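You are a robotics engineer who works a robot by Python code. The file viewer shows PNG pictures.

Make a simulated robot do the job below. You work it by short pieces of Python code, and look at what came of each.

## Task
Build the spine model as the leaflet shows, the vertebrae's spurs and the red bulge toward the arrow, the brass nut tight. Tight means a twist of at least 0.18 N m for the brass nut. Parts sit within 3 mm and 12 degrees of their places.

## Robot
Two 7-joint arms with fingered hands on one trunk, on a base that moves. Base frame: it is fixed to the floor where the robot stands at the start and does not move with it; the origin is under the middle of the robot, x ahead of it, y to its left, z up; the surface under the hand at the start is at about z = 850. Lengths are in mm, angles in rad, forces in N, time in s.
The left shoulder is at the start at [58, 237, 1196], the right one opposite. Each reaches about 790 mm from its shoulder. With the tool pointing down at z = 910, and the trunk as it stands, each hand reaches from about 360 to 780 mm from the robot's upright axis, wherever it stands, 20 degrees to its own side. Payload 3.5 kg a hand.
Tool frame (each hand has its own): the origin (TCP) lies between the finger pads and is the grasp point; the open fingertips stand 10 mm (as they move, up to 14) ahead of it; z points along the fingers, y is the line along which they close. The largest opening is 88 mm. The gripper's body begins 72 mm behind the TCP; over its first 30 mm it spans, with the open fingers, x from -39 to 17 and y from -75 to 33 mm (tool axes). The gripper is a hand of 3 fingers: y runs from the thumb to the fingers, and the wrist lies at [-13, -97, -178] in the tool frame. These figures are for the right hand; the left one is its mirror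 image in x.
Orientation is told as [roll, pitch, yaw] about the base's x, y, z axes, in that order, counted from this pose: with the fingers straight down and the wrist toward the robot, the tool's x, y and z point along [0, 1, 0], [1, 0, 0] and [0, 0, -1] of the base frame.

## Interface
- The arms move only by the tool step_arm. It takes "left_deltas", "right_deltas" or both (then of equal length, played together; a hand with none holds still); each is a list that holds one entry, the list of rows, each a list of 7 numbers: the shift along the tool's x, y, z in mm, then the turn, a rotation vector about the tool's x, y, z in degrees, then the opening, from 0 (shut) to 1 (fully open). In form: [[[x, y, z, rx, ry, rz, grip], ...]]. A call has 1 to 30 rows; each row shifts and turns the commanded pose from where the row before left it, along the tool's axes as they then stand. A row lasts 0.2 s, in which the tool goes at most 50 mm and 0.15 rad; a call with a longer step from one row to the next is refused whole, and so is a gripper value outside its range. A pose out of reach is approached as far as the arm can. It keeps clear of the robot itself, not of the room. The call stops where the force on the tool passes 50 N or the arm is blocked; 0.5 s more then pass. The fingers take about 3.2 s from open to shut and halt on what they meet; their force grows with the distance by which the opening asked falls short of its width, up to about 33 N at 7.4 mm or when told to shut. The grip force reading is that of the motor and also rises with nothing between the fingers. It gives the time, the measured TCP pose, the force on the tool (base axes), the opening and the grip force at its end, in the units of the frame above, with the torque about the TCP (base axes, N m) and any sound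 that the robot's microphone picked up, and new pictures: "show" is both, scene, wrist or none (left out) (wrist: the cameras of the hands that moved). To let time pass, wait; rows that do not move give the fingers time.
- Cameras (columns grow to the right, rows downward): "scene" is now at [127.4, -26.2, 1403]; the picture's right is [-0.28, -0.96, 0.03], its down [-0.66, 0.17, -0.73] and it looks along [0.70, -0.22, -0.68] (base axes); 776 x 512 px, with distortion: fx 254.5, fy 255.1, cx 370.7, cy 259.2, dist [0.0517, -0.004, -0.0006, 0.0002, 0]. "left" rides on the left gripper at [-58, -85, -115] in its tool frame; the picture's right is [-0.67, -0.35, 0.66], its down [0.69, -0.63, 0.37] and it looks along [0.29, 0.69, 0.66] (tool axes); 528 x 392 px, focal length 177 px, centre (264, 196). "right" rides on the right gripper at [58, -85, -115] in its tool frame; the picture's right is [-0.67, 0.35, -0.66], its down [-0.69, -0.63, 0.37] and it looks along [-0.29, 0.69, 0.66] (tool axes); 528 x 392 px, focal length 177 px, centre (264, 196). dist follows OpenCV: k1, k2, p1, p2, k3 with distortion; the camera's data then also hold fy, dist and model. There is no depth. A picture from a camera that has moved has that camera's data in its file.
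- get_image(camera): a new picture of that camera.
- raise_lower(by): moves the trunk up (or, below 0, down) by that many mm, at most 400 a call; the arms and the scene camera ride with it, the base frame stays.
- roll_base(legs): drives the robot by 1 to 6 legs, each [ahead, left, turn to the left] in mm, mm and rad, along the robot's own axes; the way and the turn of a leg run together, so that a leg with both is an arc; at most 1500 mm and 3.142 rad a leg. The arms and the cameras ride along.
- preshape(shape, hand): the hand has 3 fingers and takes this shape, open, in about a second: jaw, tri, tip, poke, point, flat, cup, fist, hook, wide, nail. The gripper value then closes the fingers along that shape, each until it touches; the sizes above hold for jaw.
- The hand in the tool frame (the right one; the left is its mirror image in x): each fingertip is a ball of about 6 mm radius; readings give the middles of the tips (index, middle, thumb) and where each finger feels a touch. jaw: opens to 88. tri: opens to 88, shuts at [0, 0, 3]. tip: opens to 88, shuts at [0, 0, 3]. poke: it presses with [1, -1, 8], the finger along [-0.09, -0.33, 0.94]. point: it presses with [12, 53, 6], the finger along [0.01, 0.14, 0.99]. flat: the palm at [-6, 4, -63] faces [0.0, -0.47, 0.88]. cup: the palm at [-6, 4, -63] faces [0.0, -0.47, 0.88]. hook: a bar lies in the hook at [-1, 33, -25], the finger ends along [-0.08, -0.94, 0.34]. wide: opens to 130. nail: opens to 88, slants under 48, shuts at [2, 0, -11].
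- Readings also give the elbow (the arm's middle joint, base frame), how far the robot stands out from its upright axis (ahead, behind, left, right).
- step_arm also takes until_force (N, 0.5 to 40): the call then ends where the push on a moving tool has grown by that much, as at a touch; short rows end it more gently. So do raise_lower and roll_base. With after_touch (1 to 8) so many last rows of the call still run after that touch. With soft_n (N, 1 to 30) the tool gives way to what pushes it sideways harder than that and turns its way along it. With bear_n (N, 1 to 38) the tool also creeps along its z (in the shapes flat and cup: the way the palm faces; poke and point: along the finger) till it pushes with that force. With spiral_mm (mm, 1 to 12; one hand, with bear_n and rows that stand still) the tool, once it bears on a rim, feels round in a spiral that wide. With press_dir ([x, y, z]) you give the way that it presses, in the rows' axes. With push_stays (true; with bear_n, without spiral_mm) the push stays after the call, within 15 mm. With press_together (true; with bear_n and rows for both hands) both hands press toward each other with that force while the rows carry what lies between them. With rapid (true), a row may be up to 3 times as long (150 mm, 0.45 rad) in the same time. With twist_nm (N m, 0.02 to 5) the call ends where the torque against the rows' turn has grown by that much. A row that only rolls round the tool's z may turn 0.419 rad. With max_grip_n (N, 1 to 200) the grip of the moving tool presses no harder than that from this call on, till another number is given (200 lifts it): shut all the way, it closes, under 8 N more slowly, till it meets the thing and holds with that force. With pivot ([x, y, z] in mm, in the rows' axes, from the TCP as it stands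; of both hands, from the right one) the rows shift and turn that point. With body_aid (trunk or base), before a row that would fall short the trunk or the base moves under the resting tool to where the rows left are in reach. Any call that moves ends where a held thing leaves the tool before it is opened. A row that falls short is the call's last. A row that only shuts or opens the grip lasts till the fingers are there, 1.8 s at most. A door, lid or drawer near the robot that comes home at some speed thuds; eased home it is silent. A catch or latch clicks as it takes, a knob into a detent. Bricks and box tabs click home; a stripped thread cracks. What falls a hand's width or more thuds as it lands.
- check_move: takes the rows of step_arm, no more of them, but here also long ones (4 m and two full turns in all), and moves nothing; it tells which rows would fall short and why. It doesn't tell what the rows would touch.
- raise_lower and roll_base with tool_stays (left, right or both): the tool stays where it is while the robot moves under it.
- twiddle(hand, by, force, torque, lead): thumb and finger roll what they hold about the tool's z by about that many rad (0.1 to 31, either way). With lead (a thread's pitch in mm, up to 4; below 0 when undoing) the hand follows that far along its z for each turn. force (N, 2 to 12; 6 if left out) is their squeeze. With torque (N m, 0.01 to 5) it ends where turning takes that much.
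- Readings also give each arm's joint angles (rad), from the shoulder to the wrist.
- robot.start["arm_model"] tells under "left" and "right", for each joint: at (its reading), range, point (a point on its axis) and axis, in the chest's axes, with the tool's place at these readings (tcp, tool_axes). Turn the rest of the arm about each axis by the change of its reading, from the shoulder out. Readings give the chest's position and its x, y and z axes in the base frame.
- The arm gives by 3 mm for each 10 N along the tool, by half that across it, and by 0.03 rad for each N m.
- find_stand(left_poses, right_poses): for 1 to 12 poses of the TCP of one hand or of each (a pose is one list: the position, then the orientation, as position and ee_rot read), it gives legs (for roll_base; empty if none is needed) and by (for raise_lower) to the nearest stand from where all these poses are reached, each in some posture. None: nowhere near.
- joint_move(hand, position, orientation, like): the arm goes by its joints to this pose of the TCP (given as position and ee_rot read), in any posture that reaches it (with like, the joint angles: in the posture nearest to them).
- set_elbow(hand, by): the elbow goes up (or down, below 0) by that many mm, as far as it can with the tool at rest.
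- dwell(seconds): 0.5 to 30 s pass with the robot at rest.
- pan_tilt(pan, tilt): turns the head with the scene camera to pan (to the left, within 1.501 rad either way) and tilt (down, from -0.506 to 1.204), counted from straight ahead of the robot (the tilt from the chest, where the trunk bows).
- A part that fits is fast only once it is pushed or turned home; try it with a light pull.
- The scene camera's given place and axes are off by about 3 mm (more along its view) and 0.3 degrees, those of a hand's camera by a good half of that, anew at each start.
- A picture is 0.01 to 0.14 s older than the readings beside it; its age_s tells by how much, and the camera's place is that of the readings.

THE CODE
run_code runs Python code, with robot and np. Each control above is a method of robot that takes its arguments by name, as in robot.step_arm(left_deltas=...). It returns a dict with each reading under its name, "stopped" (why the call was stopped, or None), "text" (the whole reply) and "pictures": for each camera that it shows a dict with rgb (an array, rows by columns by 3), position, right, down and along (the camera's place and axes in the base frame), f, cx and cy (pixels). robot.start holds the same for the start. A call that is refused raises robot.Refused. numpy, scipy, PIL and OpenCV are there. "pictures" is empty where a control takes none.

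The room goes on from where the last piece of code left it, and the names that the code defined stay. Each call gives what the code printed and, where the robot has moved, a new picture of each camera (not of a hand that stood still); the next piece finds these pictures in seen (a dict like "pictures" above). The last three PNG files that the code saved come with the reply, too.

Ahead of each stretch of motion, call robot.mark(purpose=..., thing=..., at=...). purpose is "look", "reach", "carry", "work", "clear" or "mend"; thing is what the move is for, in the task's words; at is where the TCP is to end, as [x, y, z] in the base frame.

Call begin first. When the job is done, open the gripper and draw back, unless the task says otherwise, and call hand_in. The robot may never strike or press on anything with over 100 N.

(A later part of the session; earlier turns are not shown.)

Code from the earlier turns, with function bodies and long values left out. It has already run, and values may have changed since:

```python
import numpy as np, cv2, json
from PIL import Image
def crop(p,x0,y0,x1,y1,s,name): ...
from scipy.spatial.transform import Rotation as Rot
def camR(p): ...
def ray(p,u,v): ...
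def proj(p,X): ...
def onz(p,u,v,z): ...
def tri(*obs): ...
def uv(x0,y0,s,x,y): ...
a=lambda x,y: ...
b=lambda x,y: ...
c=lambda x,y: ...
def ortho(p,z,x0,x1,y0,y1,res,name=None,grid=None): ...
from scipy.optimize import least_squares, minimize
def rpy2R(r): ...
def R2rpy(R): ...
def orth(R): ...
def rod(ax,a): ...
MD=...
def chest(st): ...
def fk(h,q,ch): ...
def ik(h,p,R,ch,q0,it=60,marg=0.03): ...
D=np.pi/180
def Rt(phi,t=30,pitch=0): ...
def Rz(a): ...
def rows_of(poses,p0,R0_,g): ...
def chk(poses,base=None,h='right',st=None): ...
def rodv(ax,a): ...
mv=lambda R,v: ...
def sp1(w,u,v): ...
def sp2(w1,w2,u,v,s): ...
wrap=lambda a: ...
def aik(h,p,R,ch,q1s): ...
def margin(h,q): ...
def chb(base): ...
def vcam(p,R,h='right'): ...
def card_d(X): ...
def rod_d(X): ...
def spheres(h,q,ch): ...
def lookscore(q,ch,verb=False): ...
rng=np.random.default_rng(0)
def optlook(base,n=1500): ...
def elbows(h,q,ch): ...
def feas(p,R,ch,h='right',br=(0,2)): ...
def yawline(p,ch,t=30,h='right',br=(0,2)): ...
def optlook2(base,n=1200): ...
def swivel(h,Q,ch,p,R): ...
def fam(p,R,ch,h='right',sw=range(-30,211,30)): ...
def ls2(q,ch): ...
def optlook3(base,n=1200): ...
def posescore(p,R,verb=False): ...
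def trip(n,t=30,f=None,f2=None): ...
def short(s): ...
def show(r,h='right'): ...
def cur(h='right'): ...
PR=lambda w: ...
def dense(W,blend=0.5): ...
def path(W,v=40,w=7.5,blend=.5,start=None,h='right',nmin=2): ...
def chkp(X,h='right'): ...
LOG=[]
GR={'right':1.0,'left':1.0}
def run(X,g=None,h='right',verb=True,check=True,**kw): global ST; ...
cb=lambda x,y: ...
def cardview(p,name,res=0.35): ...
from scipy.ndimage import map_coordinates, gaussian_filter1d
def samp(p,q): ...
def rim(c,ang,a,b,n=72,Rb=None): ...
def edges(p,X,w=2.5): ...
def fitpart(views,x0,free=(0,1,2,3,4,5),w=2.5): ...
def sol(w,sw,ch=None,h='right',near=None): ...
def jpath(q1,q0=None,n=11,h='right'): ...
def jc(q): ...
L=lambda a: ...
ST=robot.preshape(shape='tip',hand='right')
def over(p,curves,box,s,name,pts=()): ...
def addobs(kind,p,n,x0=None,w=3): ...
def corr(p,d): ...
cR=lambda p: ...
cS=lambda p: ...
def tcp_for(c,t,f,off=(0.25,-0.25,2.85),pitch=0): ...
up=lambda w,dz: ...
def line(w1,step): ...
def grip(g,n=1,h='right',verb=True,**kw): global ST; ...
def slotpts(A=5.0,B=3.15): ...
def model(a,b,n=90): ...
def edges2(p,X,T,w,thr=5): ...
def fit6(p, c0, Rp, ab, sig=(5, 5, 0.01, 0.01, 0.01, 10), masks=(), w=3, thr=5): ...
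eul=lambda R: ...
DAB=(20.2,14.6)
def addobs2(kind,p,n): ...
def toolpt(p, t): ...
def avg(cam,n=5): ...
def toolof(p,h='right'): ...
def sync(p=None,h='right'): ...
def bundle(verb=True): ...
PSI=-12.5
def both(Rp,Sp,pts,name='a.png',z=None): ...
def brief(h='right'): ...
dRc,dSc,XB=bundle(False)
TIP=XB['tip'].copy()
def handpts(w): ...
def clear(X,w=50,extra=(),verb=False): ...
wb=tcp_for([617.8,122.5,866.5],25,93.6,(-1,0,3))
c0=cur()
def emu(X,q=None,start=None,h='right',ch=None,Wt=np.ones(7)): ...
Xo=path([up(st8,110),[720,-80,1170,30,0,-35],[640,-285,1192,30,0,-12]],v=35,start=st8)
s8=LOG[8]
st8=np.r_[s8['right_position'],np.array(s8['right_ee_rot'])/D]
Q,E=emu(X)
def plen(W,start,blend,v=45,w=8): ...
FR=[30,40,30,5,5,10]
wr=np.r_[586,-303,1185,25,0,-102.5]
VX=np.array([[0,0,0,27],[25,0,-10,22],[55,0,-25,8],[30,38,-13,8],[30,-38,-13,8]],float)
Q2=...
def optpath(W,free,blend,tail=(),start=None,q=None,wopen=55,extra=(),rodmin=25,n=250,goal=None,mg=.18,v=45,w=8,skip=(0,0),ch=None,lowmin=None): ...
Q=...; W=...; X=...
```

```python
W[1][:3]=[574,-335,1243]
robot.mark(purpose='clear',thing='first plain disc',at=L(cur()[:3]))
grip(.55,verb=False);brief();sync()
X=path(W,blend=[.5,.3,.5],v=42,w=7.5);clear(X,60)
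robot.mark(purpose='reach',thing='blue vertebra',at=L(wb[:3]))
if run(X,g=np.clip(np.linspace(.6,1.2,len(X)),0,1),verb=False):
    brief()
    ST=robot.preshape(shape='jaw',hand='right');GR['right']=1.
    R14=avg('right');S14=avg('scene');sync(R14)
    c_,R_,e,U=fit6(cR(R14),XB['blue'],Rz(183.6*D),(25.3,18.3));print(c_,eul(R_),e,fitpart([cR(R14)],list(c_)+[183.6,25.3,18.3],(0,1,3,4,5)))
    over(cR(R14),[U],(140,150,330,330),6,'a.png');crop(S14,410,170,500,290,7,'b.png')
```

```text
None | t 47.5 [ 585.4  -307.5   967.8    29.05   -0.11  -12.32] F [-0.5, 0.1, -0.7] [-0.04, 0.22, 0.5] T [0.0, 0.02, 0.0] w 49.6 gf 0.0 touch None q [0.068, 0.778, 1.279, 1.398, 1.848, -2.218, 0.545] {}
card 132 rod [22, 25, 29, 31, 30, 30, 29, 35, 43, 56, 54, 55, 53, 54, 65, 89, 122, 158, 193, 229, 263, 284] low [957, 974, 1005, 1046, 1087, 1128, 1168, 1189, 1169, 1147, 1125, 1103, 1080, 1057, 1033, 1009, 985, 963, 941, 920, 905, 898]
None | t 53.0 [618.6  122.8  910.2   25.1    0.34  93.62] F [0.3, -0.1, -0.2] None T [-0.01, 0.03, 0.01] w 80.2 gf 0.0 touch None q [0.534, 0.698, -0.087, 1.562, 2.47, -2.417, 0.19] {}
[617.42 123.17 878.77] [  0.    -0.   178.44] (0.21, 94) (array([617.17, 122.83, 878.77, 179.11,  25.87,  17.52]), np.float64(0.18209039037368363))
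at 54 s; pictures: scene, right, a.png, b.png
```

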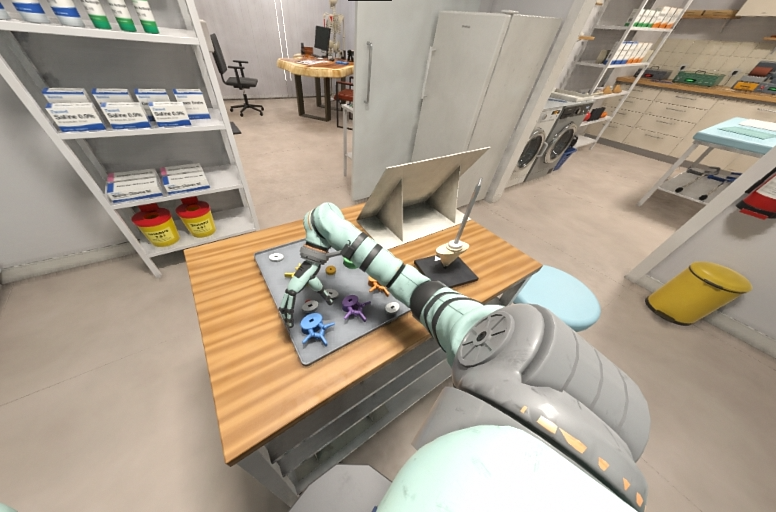

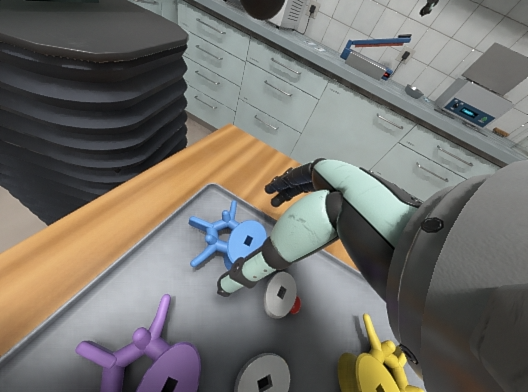

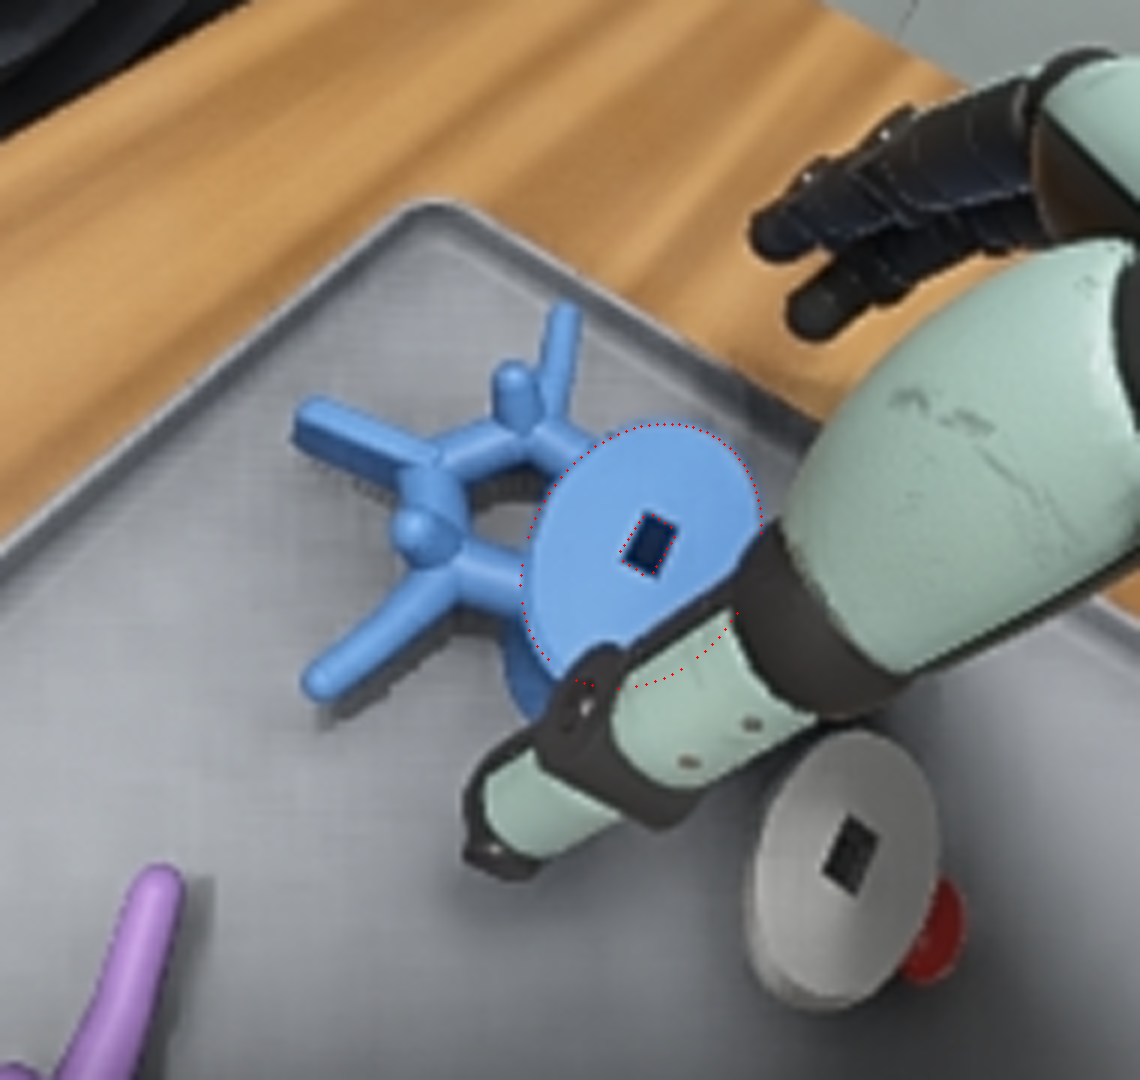

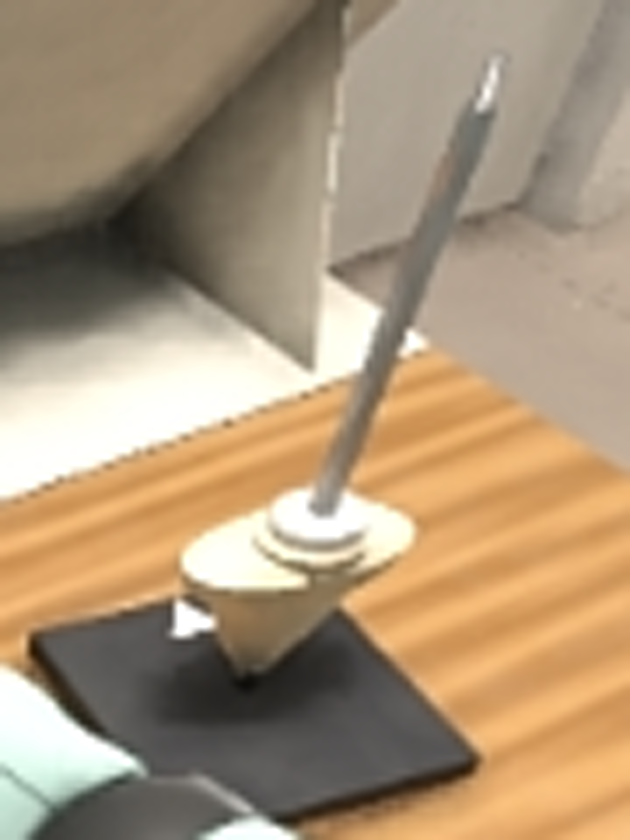

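```python
u=lambda x,y:uv(140,150,6,x,y)
cs=onz(cR(R14),*u(650,543),878.8);t1=onz(cR(R14),*u(566,315),868);t2=onz(cR(R14),*u(321,681),868);sp=onz(cR(R14),*u(312,408),868)
print(cs,t1,t2,sp,np.arctan2(*(t1-t2)[1::-1])/D,np.arctan2(*(sp-(t1+t2)/2)[1::-1])/D)
print('dR',fit6(cR(R14),XB['dR'],Rz(-4.6*D),DAB)[:1],eul(fit6(cR(R14),XB['dR'],Rz(-4.6*D),DAB)[1]))
wb=tcp_for([cs[0],(cs[1]+122.5)/2,867],25,93.4,(-.8,0,3))
X=path([wb],v=12)
run(X,g=.74,verb=False);brief();sync()
grip(0,2,max_grip_n=10,verb=False);brief();print(ST['right_fingertips'])
R15=avg('right');pT,RT=sync(R15)
crop(R15,180,160,310,280,9,'a.png')
```

```text
[617.7  123.53 878.8 ] [579.59 162.94 868.  ] [586.21  82.22 868.  ] [555.36 118.01 868.  ] 94.69066781782833 -170.59259417140512
dR (array([670.78, 103.55, 862.63]),) [ 0.   -0.   -3.82]
None | t 55.8 [620.5  123.2  870.4   25.15  -0.11  92.93] F [0.3, -0.4, 0.0] None T [0.04, 0.02, 0.04] w 66.7 gf 0.1 touch None q [0.494, 0.614, -0.054, 1.487, 2.351, -2.409, 0.079] {}
None | t 57.5 [620.6  123.2  870.7   24.98  -0.06  93.11] F [1.2, 0.3, -0.1] [-0.15, -0.17, 0.05] T [-0.03, -0.02, -0.05] w 44.4 gf 9.9 touch [[5.2, 21.8, 3.3], [-7.7, 22.0, 3.0], [-1.3, -27.9, 1.7]] q [0.494, 0.614, -0.054, 1.489, 2.351, -2.409, 0.079] {}
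[[5.9, 26.1, 3.5], [-10.1, 25.2, 2.7], [0.4, -32.6, 2.1]]
at 58 s; pictures: scene, right, a.png
```

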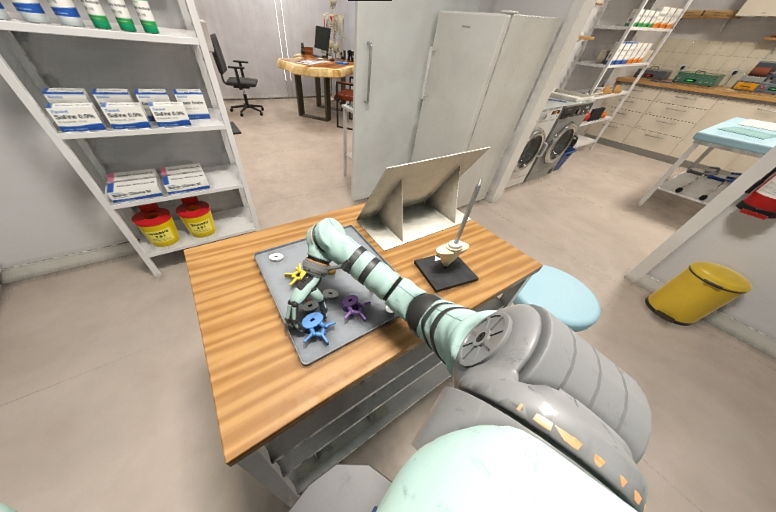

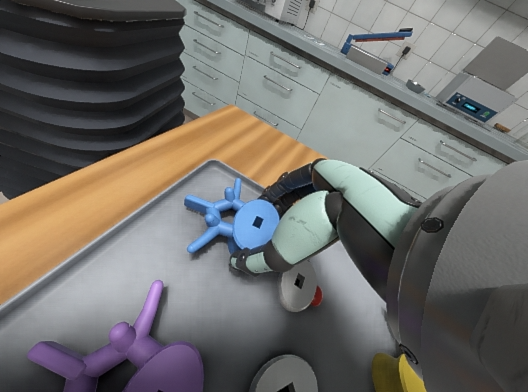

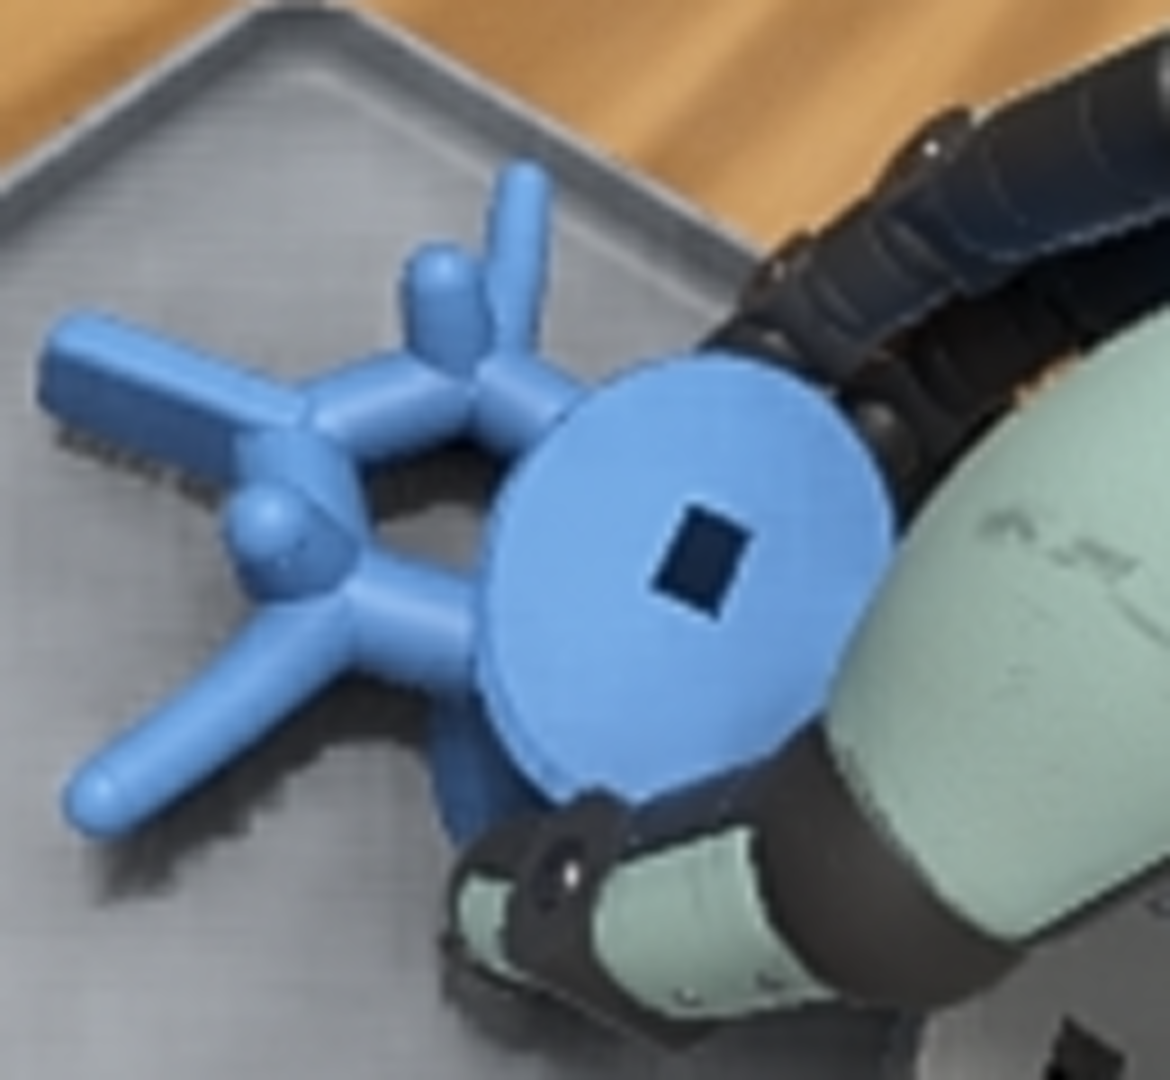

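```python
def slotfit(p,c0,ang,w=2.5):
    M,T=slotpts();x=np.array([0,0,0,0,0.])
    def pts(x):
        R=Rz((ang+x[2])*D);return np.array(c0)+[x[0],x[1],0]+(M+np.sign(M)*(1-T)*[x[3],x[4],0])@R.T,T@R.T
    for ww in(w,w,1.5,1.2):
        e,n,okk=edges2(p,*pts(x),ww)
        x=least_squares(lambda y:np.r_[(((proj(p,pts(y)[0])-e)*n).sum(1))[okk],y[3:]*.5],x,loss='soft_l1',f_scale=.3).x
    return np.array(c0)+[x[0],x[1],0],ang+x[2],x[3:]
def findslot(p,c0,rad=9):
    u,v=proj(p,c0)[0];g=cv2.GaussianBlur(p['rgbf'].sum(2).astype(np.float32),(0,0),1.5);yy,xx=np.mgrid[:g.shape[0],:g.shape[1]]
    m=(xx-u)**2+(yy-v)**2<rad**2;th=(g[m].min()+np.percentile(g[m],80))/2;wt=np.clip(th-g,0,None)*m
    return onz(p,(wt*xx).sum()/wt.sum(),(wt*yy).sum()/wt.sum(),c0[2])
def huemask(p,hue,tol=12,smin=70):
    hsv=cv2.cvtColor(p['rgb'],cv2.COLOR_RGB2HSV).astype(int);d=abs((hsv[...,0]-hue+90)%180-90)
    return ((d<tol)&(hsv[...,1]>smin)&(hsv[...,2]>75)).astype(np.uint8)
def vmodel(p,cs,ang,ab,tol=12):
    Rv=Rz(ang*D);u,v=np.round(proj(p,cs+Rv@[9,0,0])[0]).astype(int);hsv=cv2.cvtColor(p['rgb'],cv2.COLOR_RGB2HSV);hue=int(hsv[v,u,0])
    m=huemask(p,hue,tol,min(70,hsv[v,u,1]*.7));_,lab=cv2.connectedComponents(m);m=(lab==lab[v,u]).astype(np.uint8)
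    C=max(cv2.findContours(m,cv2.RETR_EXTERNAL,cv2.CHAIN_APPROX_NONE)[0],key=len)[:,0].astype(float);C=gaussian_filter1d(C,1.5,axis=0,mode='wrap')
    X=np.array([onz(p,*q,cs[2]-10) for q in C]);T=np.roll(X,-1,0)-np.roll(X,1,0);T/=np.linalg.norm(T,axis=1)[:,None];k=((X-cs)@Rv)[:,0]>24;X,T=X[k][::2],T[k][::2]
    M,TM=model(*ab);XM=cs+M@Rv.T;q=proj(p,XM);k=(q[:,0]-255)*.6+(q[:,1]-245)<-3
    X=np.vstack([X,XM[k]]);T=np.vstack([T,(TM@Rv.T)[k]]);e,n,okk=edges2(p,X,T,2.,10)
    X=np.array([onz(p,*q,x[2]) for q,x in zip(e,X)])
    return ((X-cs)@Rv)[okk],(T@Rv)[okk]
def track(p,c0,Rp,MT,sig=(1.5,1.5,.7,3,8,5),w=3):
    M,T=MT;x=np.zeros(6);sig=np.array(sig,float);piv=np.array([0,0,-12.])
    def pose(x):
        R=Rp@Rot.from_rotvec(x[3:]*D).as_matrix();return np.array(c0)+Rp@piv+x[:3]-R@piv,R
    for ww in(w,w,2,1.5,1.2):
        c_,R_=pose(x);e,n,okk=edges2(p,c_+M@R_.T,T@R_.T,ww,8)
        def f(y):
            c_,R_=pose(y);r=(((proj(p,c_+M@R_.T)-e)*n).sum(1))[okk]/.4
            return np.r_[np.sign(r)*np.sqrt(np.log1p((r/ww)**2))*ww,y/sig]
        r=least_squares(f,x);x=r.x
    c_,R_=pose(x);return c_,R_,(np.round(x,1),round(float(np.median(abs(r.fun[:-6]))*.4),2),int(okk.sum())),(c_+M@R_.T)[okk]
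cs,ang,e=slotfit(cR(R15),findslot(cR(R15),cs),183.5);print(cs,ang,e)
u=lambda x,y:uv(180,160,9,x,y)
t1=onz(cR(R15),*u(522,185),868);t2=onz(cR(R15),*u(102,800),868);print('yaw by tips',np.arctan2(*(t1-t2)[1::-1])/D+90,np.arctan2(*((t1+t2)/2-cs)[1::-1])/D)
ang=np.arctan2(*(t1-t2)[1::-1])/D+90
MT=vmodel(cR(R15),cs,ang,(25.3,17.8));HC,HR=RT.T@(cs-pT),RT.T@Rz(ang*D);print(HC)
over(cR(R15),[cs+MT[0]@Rz(ang*D).T],(180,160,310,280),7,'a.png')
def tool_for(c,Rp,HC,HR):
    R=Rp@HR.T;return np.r_[np.array(c)-R@HC,R2rpy(R)/D]
wr=tool_for(TIP+[0,0,24.4+14],Rz(PSI*D),HC,HR);print(wr);c0=cur()
W2,X2,Q2=optpath([up(c0,90),[560,-150,1150,25,0,-30],up(wr,30),wr],{1:FR,2:[8,8,8,1,1,3]},.5,tail=[up(wr,-z) for z in(30,100,205)],extra=VX,rodmin=8,skip=(0,3),mg=.14,lowmin=945)
print(Q2[-5:]);print(chkp(np.vstack([X2[1::2],X2[-1:],[up(wr,-z) for z in(30,100,205)]])));clear(X2,45,VX)
```

```text
[619.56 120.56 878.8 ] 185.37698519338335 [0.04 0.19]
yaw by tips 185.94752354337373 -178.8188899149741
[ 3.69 -2.03 -7.42]
[ 585.01 -304.85 1184.59   25.1    -0.06 -105.4 ]
cost 43.4 rows 28 minmargin 0.02 err 0.003
[[ 620.  123.  961.   25.   -0.   93.]
 [ 561. -124. 1132.   20.   -0.  -33.]
 [ 600. -313. 1210.   25.    1.  -99.]
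 [ 585. -305. 1185.   25.   -0. -105.]]
[[-0.88  1.53  1.36  1.81  1.88 -2.38  2.86]
 [-0.92  1.52  1.36  1.86  1.9  -2.4   2.95]
 [-0.9   1.49  1.26  1.9   1.81 -2.31  2.94]
 [-0.87  1.43  1.04  1.97  1.61 -2.11  2.94]
 [-0.8   1.41  0.66  1.97  1.31 -1.82  2.98]]
every row is in reach
card 154 rod [292, 292, 265, 234, 206, 181, 160, 144, 134, 129, 129, 131, 136, 144, 148, 142, 127, 107, 87, 70, 55, 38, 24, 12, 9, 8, 3, -8] low [848, 868, 900, 929, 947, 962, 975, 988, 1000, 1011, 1022, 1033, 1044, 1054, 1065, 1075, 1086, 1096, 1107, 1117, 1127, 1137, 1146, 1155, 1164, 1170, 1169, 1158]
at 58 s; pictures: scene, a.png
```

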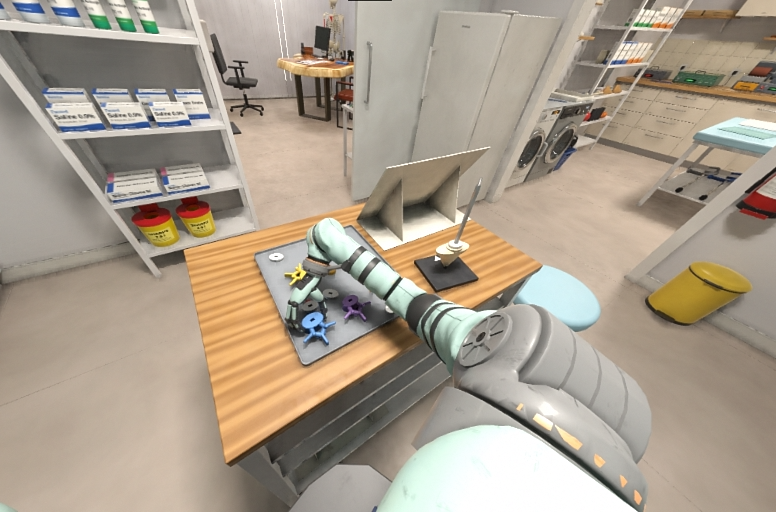

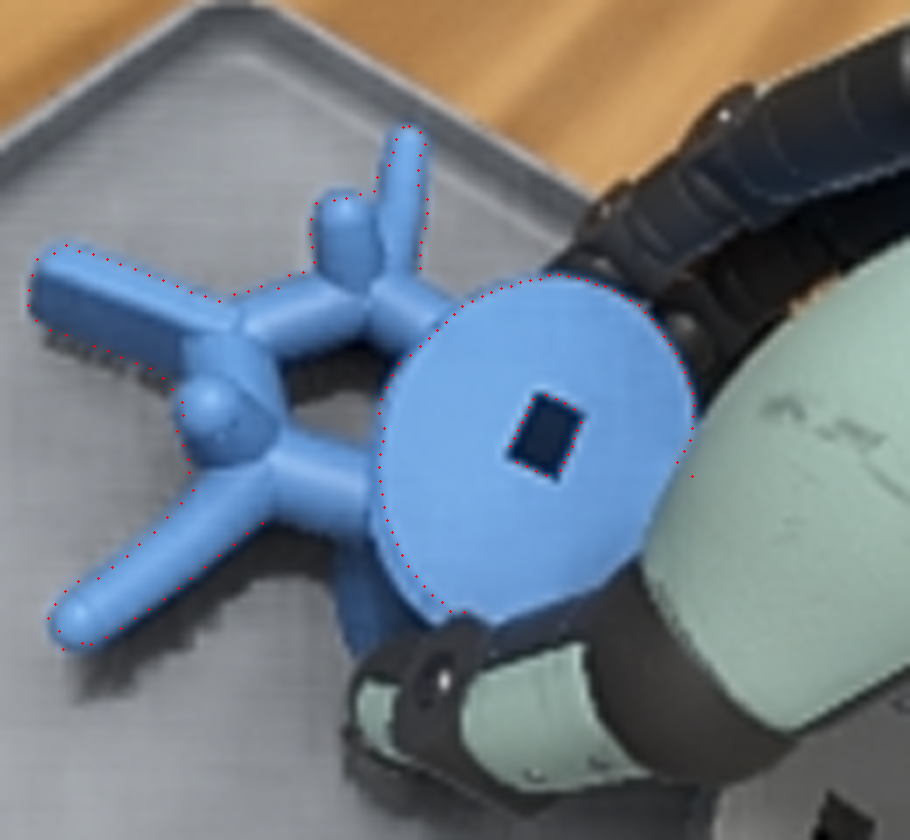

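```python
W2[2][2]+=14
X2=path(W2,v=40,w=7.7);print(len(X2));clear(X2,45,VX)
robot.mark(purpose='carry',thing='blue vertebra',at=[585,-305,981])
def atrod():
    global Rk,Sk,pT,RT,HC,HR
    Rk=avg('right');Sk=avg('scene');pT,RT=sync(Rk)
    c_,R_,e,U=track(cR(Rk),pT+RT@HC,RT@HR,MT);print('top',c_-TIP,'bottom',c_+R_@[0,0,-24.4]-TIP,eul(R_),e,ST['right_fingertips'])
    HC,HR=RT.T@(c_-pT),RT.T@R_;u,v=proj(cS(Sk),c_)[0].astype(int)
    Image.fromarray(np.hstack([over(cR(Rk),[U],(175,160,305,280),7,None,[c_,TIP,TIP-[0,0,100]]),over(cS(Sk),[],(u-35,v-30,u+35,v+40),12,None,[c_,TIP,TIP-[0,0,14]])])).save('a.png')
if run(X2,verb=False):brief();atrod()
```

```text
30
card 154 rod [292, 292, 272, 243, 216, 191, 170, 152, 139, 131, 129, 129, 131, 137, 145, 148, 143, 130, 112, 94, 77, 63, 48, 36, 24, 21, 18, 17, 4, -8] low [848, 865, 894, 923, 941, 956, 969, 982, 993, 1004, 1014, 1025, 1035, 1045, 1055, 1065, 1076, 1086, 1096, 1106, 1117, 1127, 1138, 1148, 1158, 1168, 1176, 1182, 1169, 1158]
None | t 64.0 [ 586.9  -307.5  1182.6    25.27    0.34 -105.48] F [0.2, -0.3, -0.6] None T [-0.01, 0.03, -0.01] w 43.0 gf 9.8 touch [[3.5, 22.0, 2.4], [-8.1, 21.4, 4.5], [-1.3, -27.8, 2.6]] q [-0.939, 1.524, 1.367, 1.852, 1.883, -2.368, 2.939] {}
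top [ 1.85 -2.31 35.13] bottom [ 2.27 -2.35 10.73] [  0.12  -0.99 -12.86] (array([ 0. ,  0.1, -0.1, -0.3, -0.9, -0.4]), 0.19, 179) [[4.8, 26.5, 3.4], [-8.7, 25.3, 3.2], [0.4, -32.6, 2.1]]
at 64 s; pictures: scene, right, a.png
```

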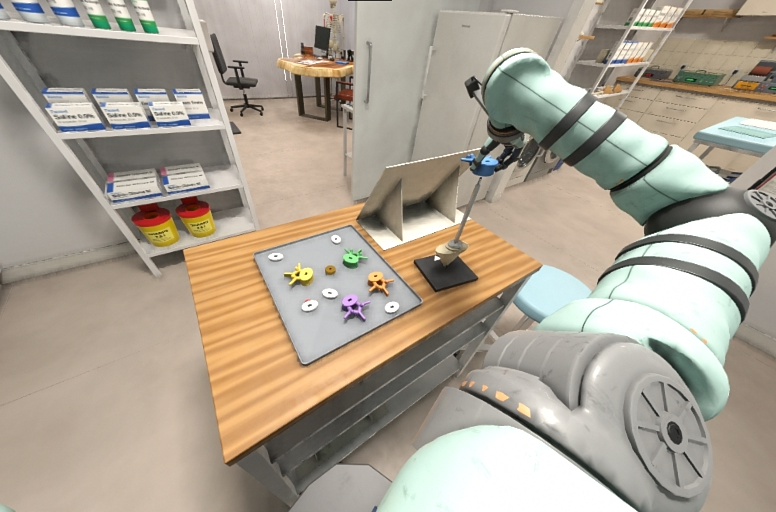

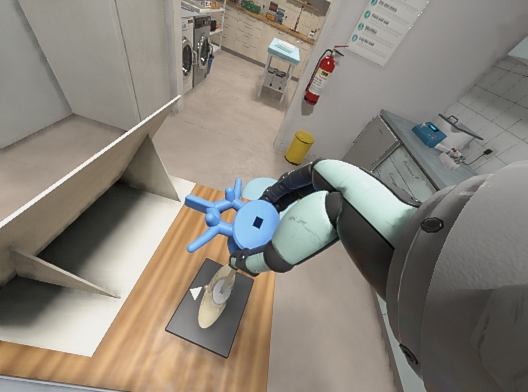

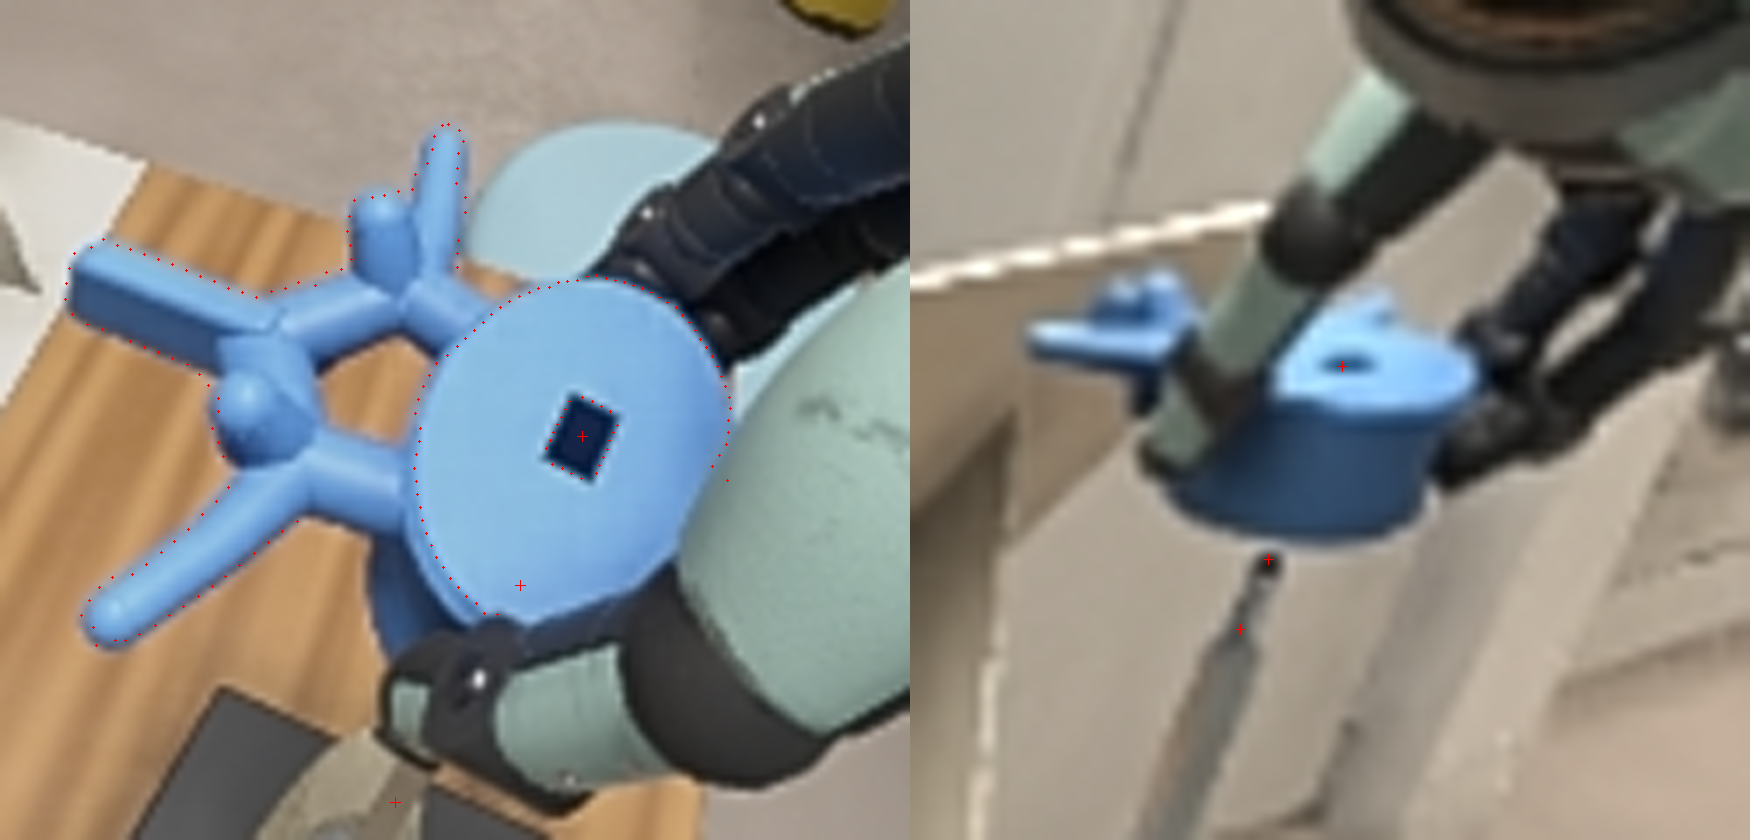

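```python
def align(hh,gap=3.5,level=True,roll=None):
    global pT,RT
    if level:w=tool_for(TIP+[0,0,hh+gap],Rz(PSI*D),HC,HR)
    else:
        c0=cur();w=c0.copy();w[5]+=wrap((PSI-eul(RT@HR)[2])*D*2)/2/D;R=PR(w)[1];w[:3]=TIP+[0,0,gap]-R@(HC+HR@[0,0,-hh])
    c0=cur();d=w-c0;X=[c0+d*np.array([s,s,z,s,s,s]) for s,z in((.5,.25),(1,.55),(1,.85),(1,1))]
    run(np.array(X),verb=False);pT,RT=sync();e=pT+RT@(HC+HR@[0,0,-hh])-TIP;print('bottom off',e,eul(RT@HR));return e
def thread(e,seat,hh,slow=30,f=2.5):
    global pT,RT
    c0=cur()-[e[0],e[1],0,0,0,0];dz=(pT+RT@HC)[2]-hh-seat
    zs=[.5,1.5,3,4.5];st=2.5
    while zs[-1]<dz+4:
        z=zs[-1];zs.append(z+(1.6 if z>dz-4 else min(5,dz-3.9-z+1) if z>slow else 2.6))
    run(np.array([up(c0,-z) for z in zs]),until_force=f,verb=False);brief()
    pT,RT=sync();print('rows',len(zs),'bottom',pT+RT@(HC+HR@[0,0,-hh])-[*TIP[:2],0],'seat',seat)
e=align(24.4)
if np.hypot(*e[:2])<1.5:thread(e,965,24.4)
atrod()
```

```text
bottom off [-1.53  2.12  2.74] [  0.13   0.04 -12.54]
top [-1.39  2.19 27.46] bottom [-1.5   2.57  3.06] [  0.8    0.43 -12.97] (array([ 0.1,  0.3,  0.3,  0.7,  0.4, -0.4]), 0.17, 179) [[4.8, 26.5, 3.4], [-8.7, 25.3, 3.2], [0.4, -32.6, 2.1]]
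at 66 s; pictures: scene, right, a.png
```

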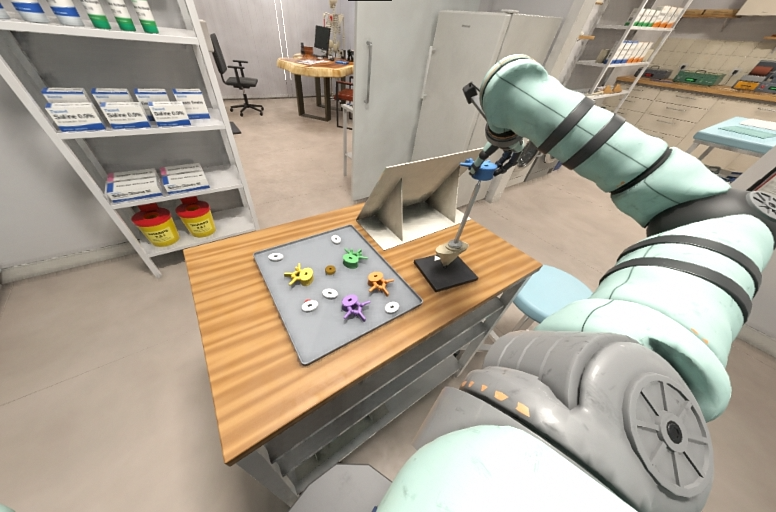

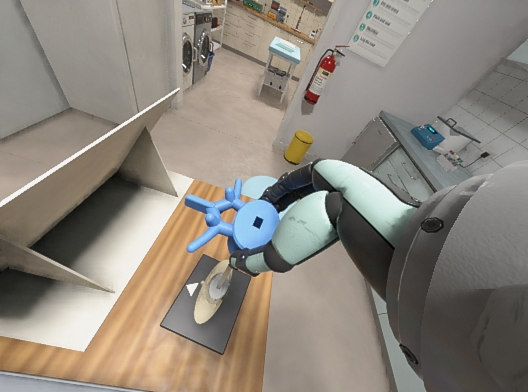

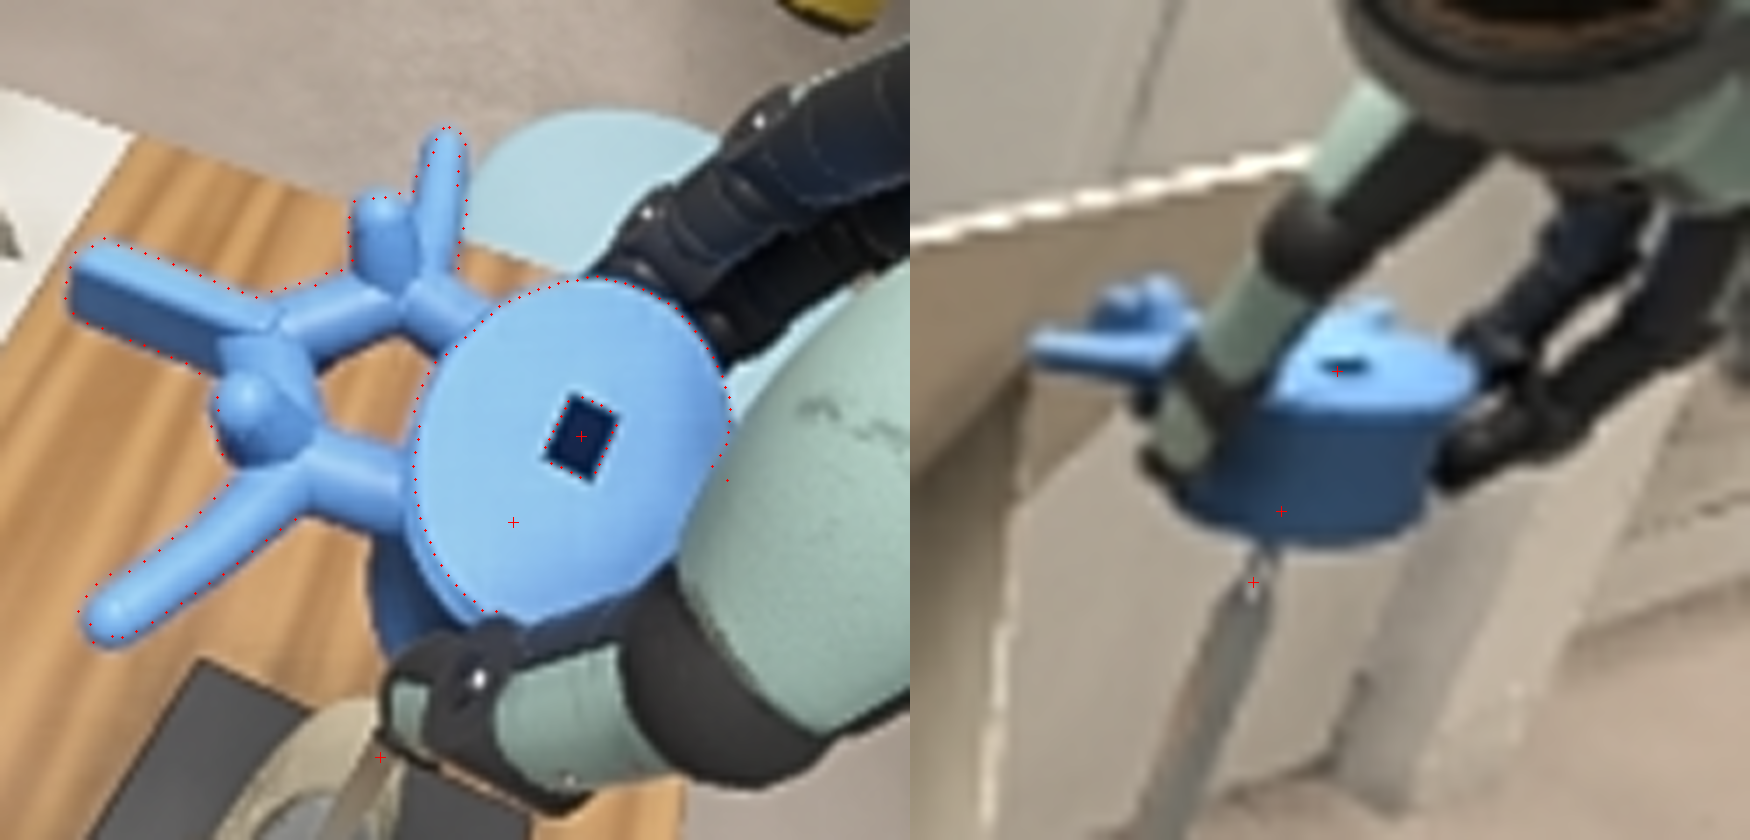

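```python
def nudge(hh,gain=1.,dz=-.5):
    global pT,RT
    e=pT+RT@(HC+HR@[0,0,-hh])-TIP;c0=cur()
    run(np.array([c0+np.r_[-e[:2]*gain*s,dz*s,0,0,0] for s in(.5,1,1)]),verb=False);pT,RT=sync();e=pT+RT@(HC+HR@[0,0,-hh])-TIP;print('bottom off',e,eul(RT@HR),ST['chest position']);return e
print([s['chest position'] for s in LOG[-2:]])
e=nudge(24.4,.9)
if np.hypot(*e[:2])<1.2:thread(e*.7,965,24.4)
atrod()
```

```text
[[161.4, 274.1, 1187.0], [161.5, 274.2, 1187.0]]
bottom off [-0.25 -1.55  4.01] [  0.63   0.52 -13.08] [161.5, 274.1, 1187.0]
top [-0.04 -1.8  28.56] bottom [-0.22 -1.41  4.16] [  0.81   0.62 -13.19] (array([ 0. ,  0.1,  0.1,  0.2,  0.1, -0.1]), 0.19, 179) [[4.8, 26.5, 3.4], [-8.7, 25.3, 3.2], [0.4, -32.6, 2.1]]
at 66 s; pictures: scene, a.png
```

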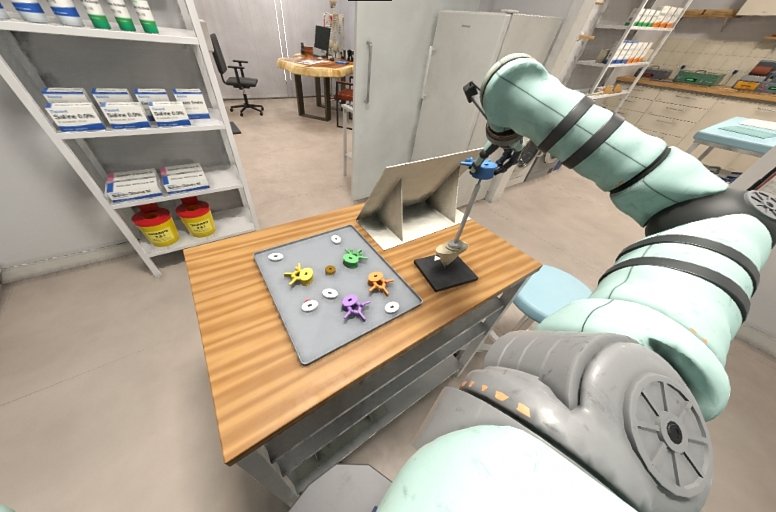

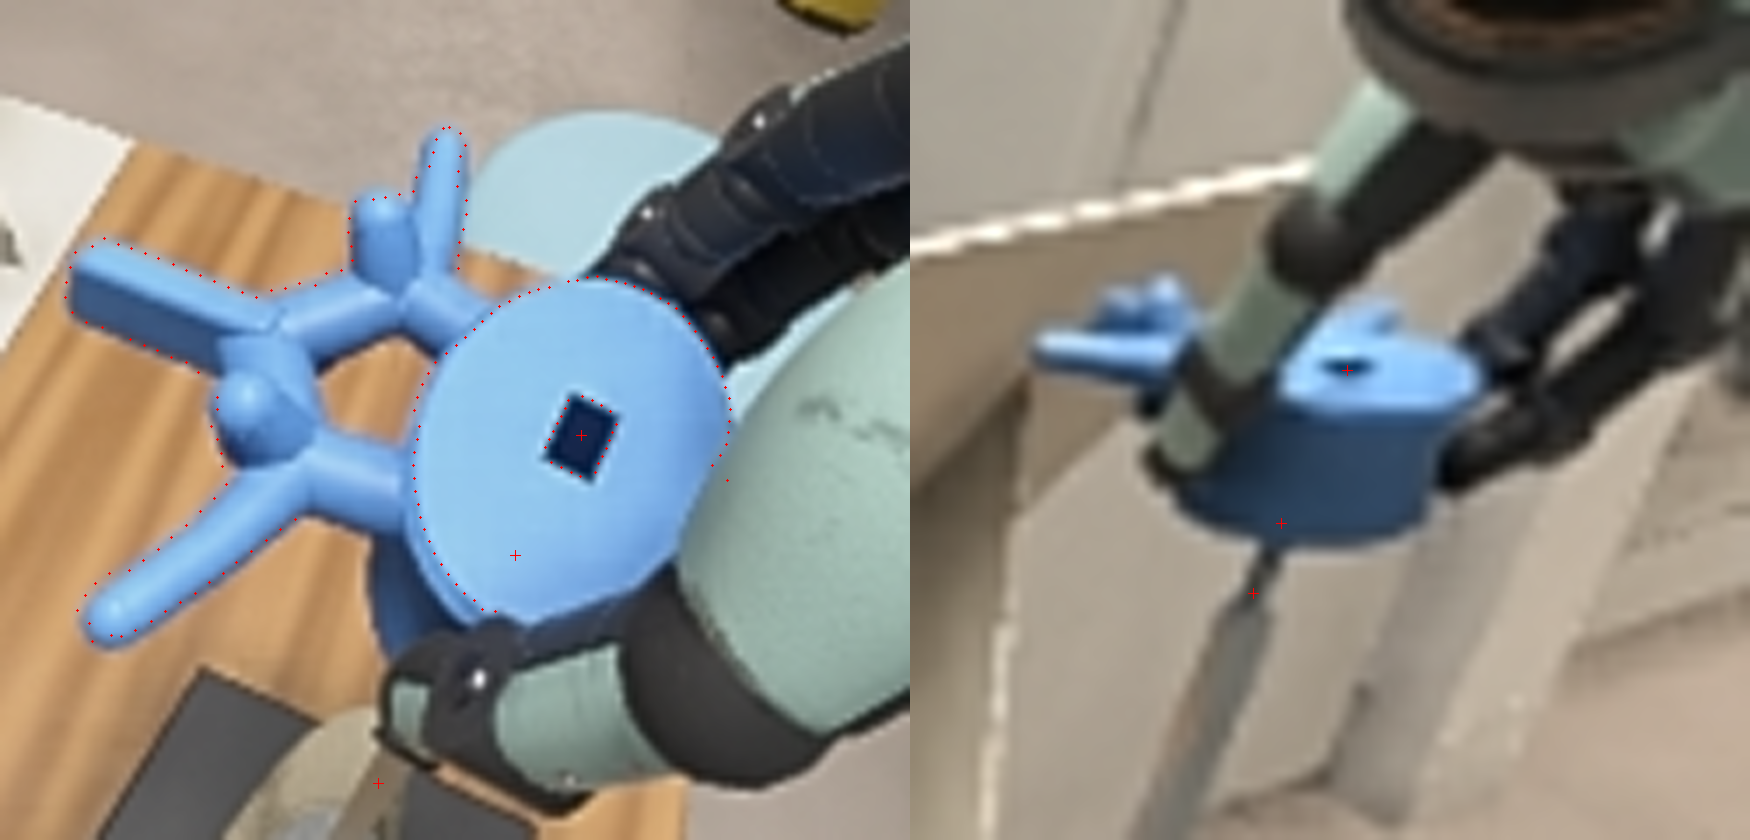

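```python
thread(e*.4,965,24.4)
atrod()
```

```text
stopped in row 18 (right hand): the force on the tool changed by as much as was asked; the commanded pose now lies on the row's line, as far along as the tool got | t 76.8 [ 585.5  -304.1   983.9    24.06    0.06 -105.02] F [-2.5, 0.3, -0.5] None T [0.01, 0.02, 0.02] w 43.5 gf 9.7 touch [[4.6, 22.4, 3.9], [-7.6, 22.0, 5.0], [-0.8, -27.8, 1.5]] q [-0.74, 1.381, 0.661, 1.962, 1.333, -1.881, 2.948] {}
rows 51 bottom [ -0.15  -0.48 966.42] seat 965
top [  -0.81   -0.99 -164.47] bottom [  -0.7    -0.99 -188.87] [  0.06  -0.26 -12.48] (array([-0.7, -0.3, -0.8, -0.8, -1. ,  0.6]), 0.2, 167) [[5.0, 25.6, 2.9], [-10.1, 25.3, 2.6], [0.2, -32.2, 2.7]]
at 77 s; pictures: scene, right, a.png
```

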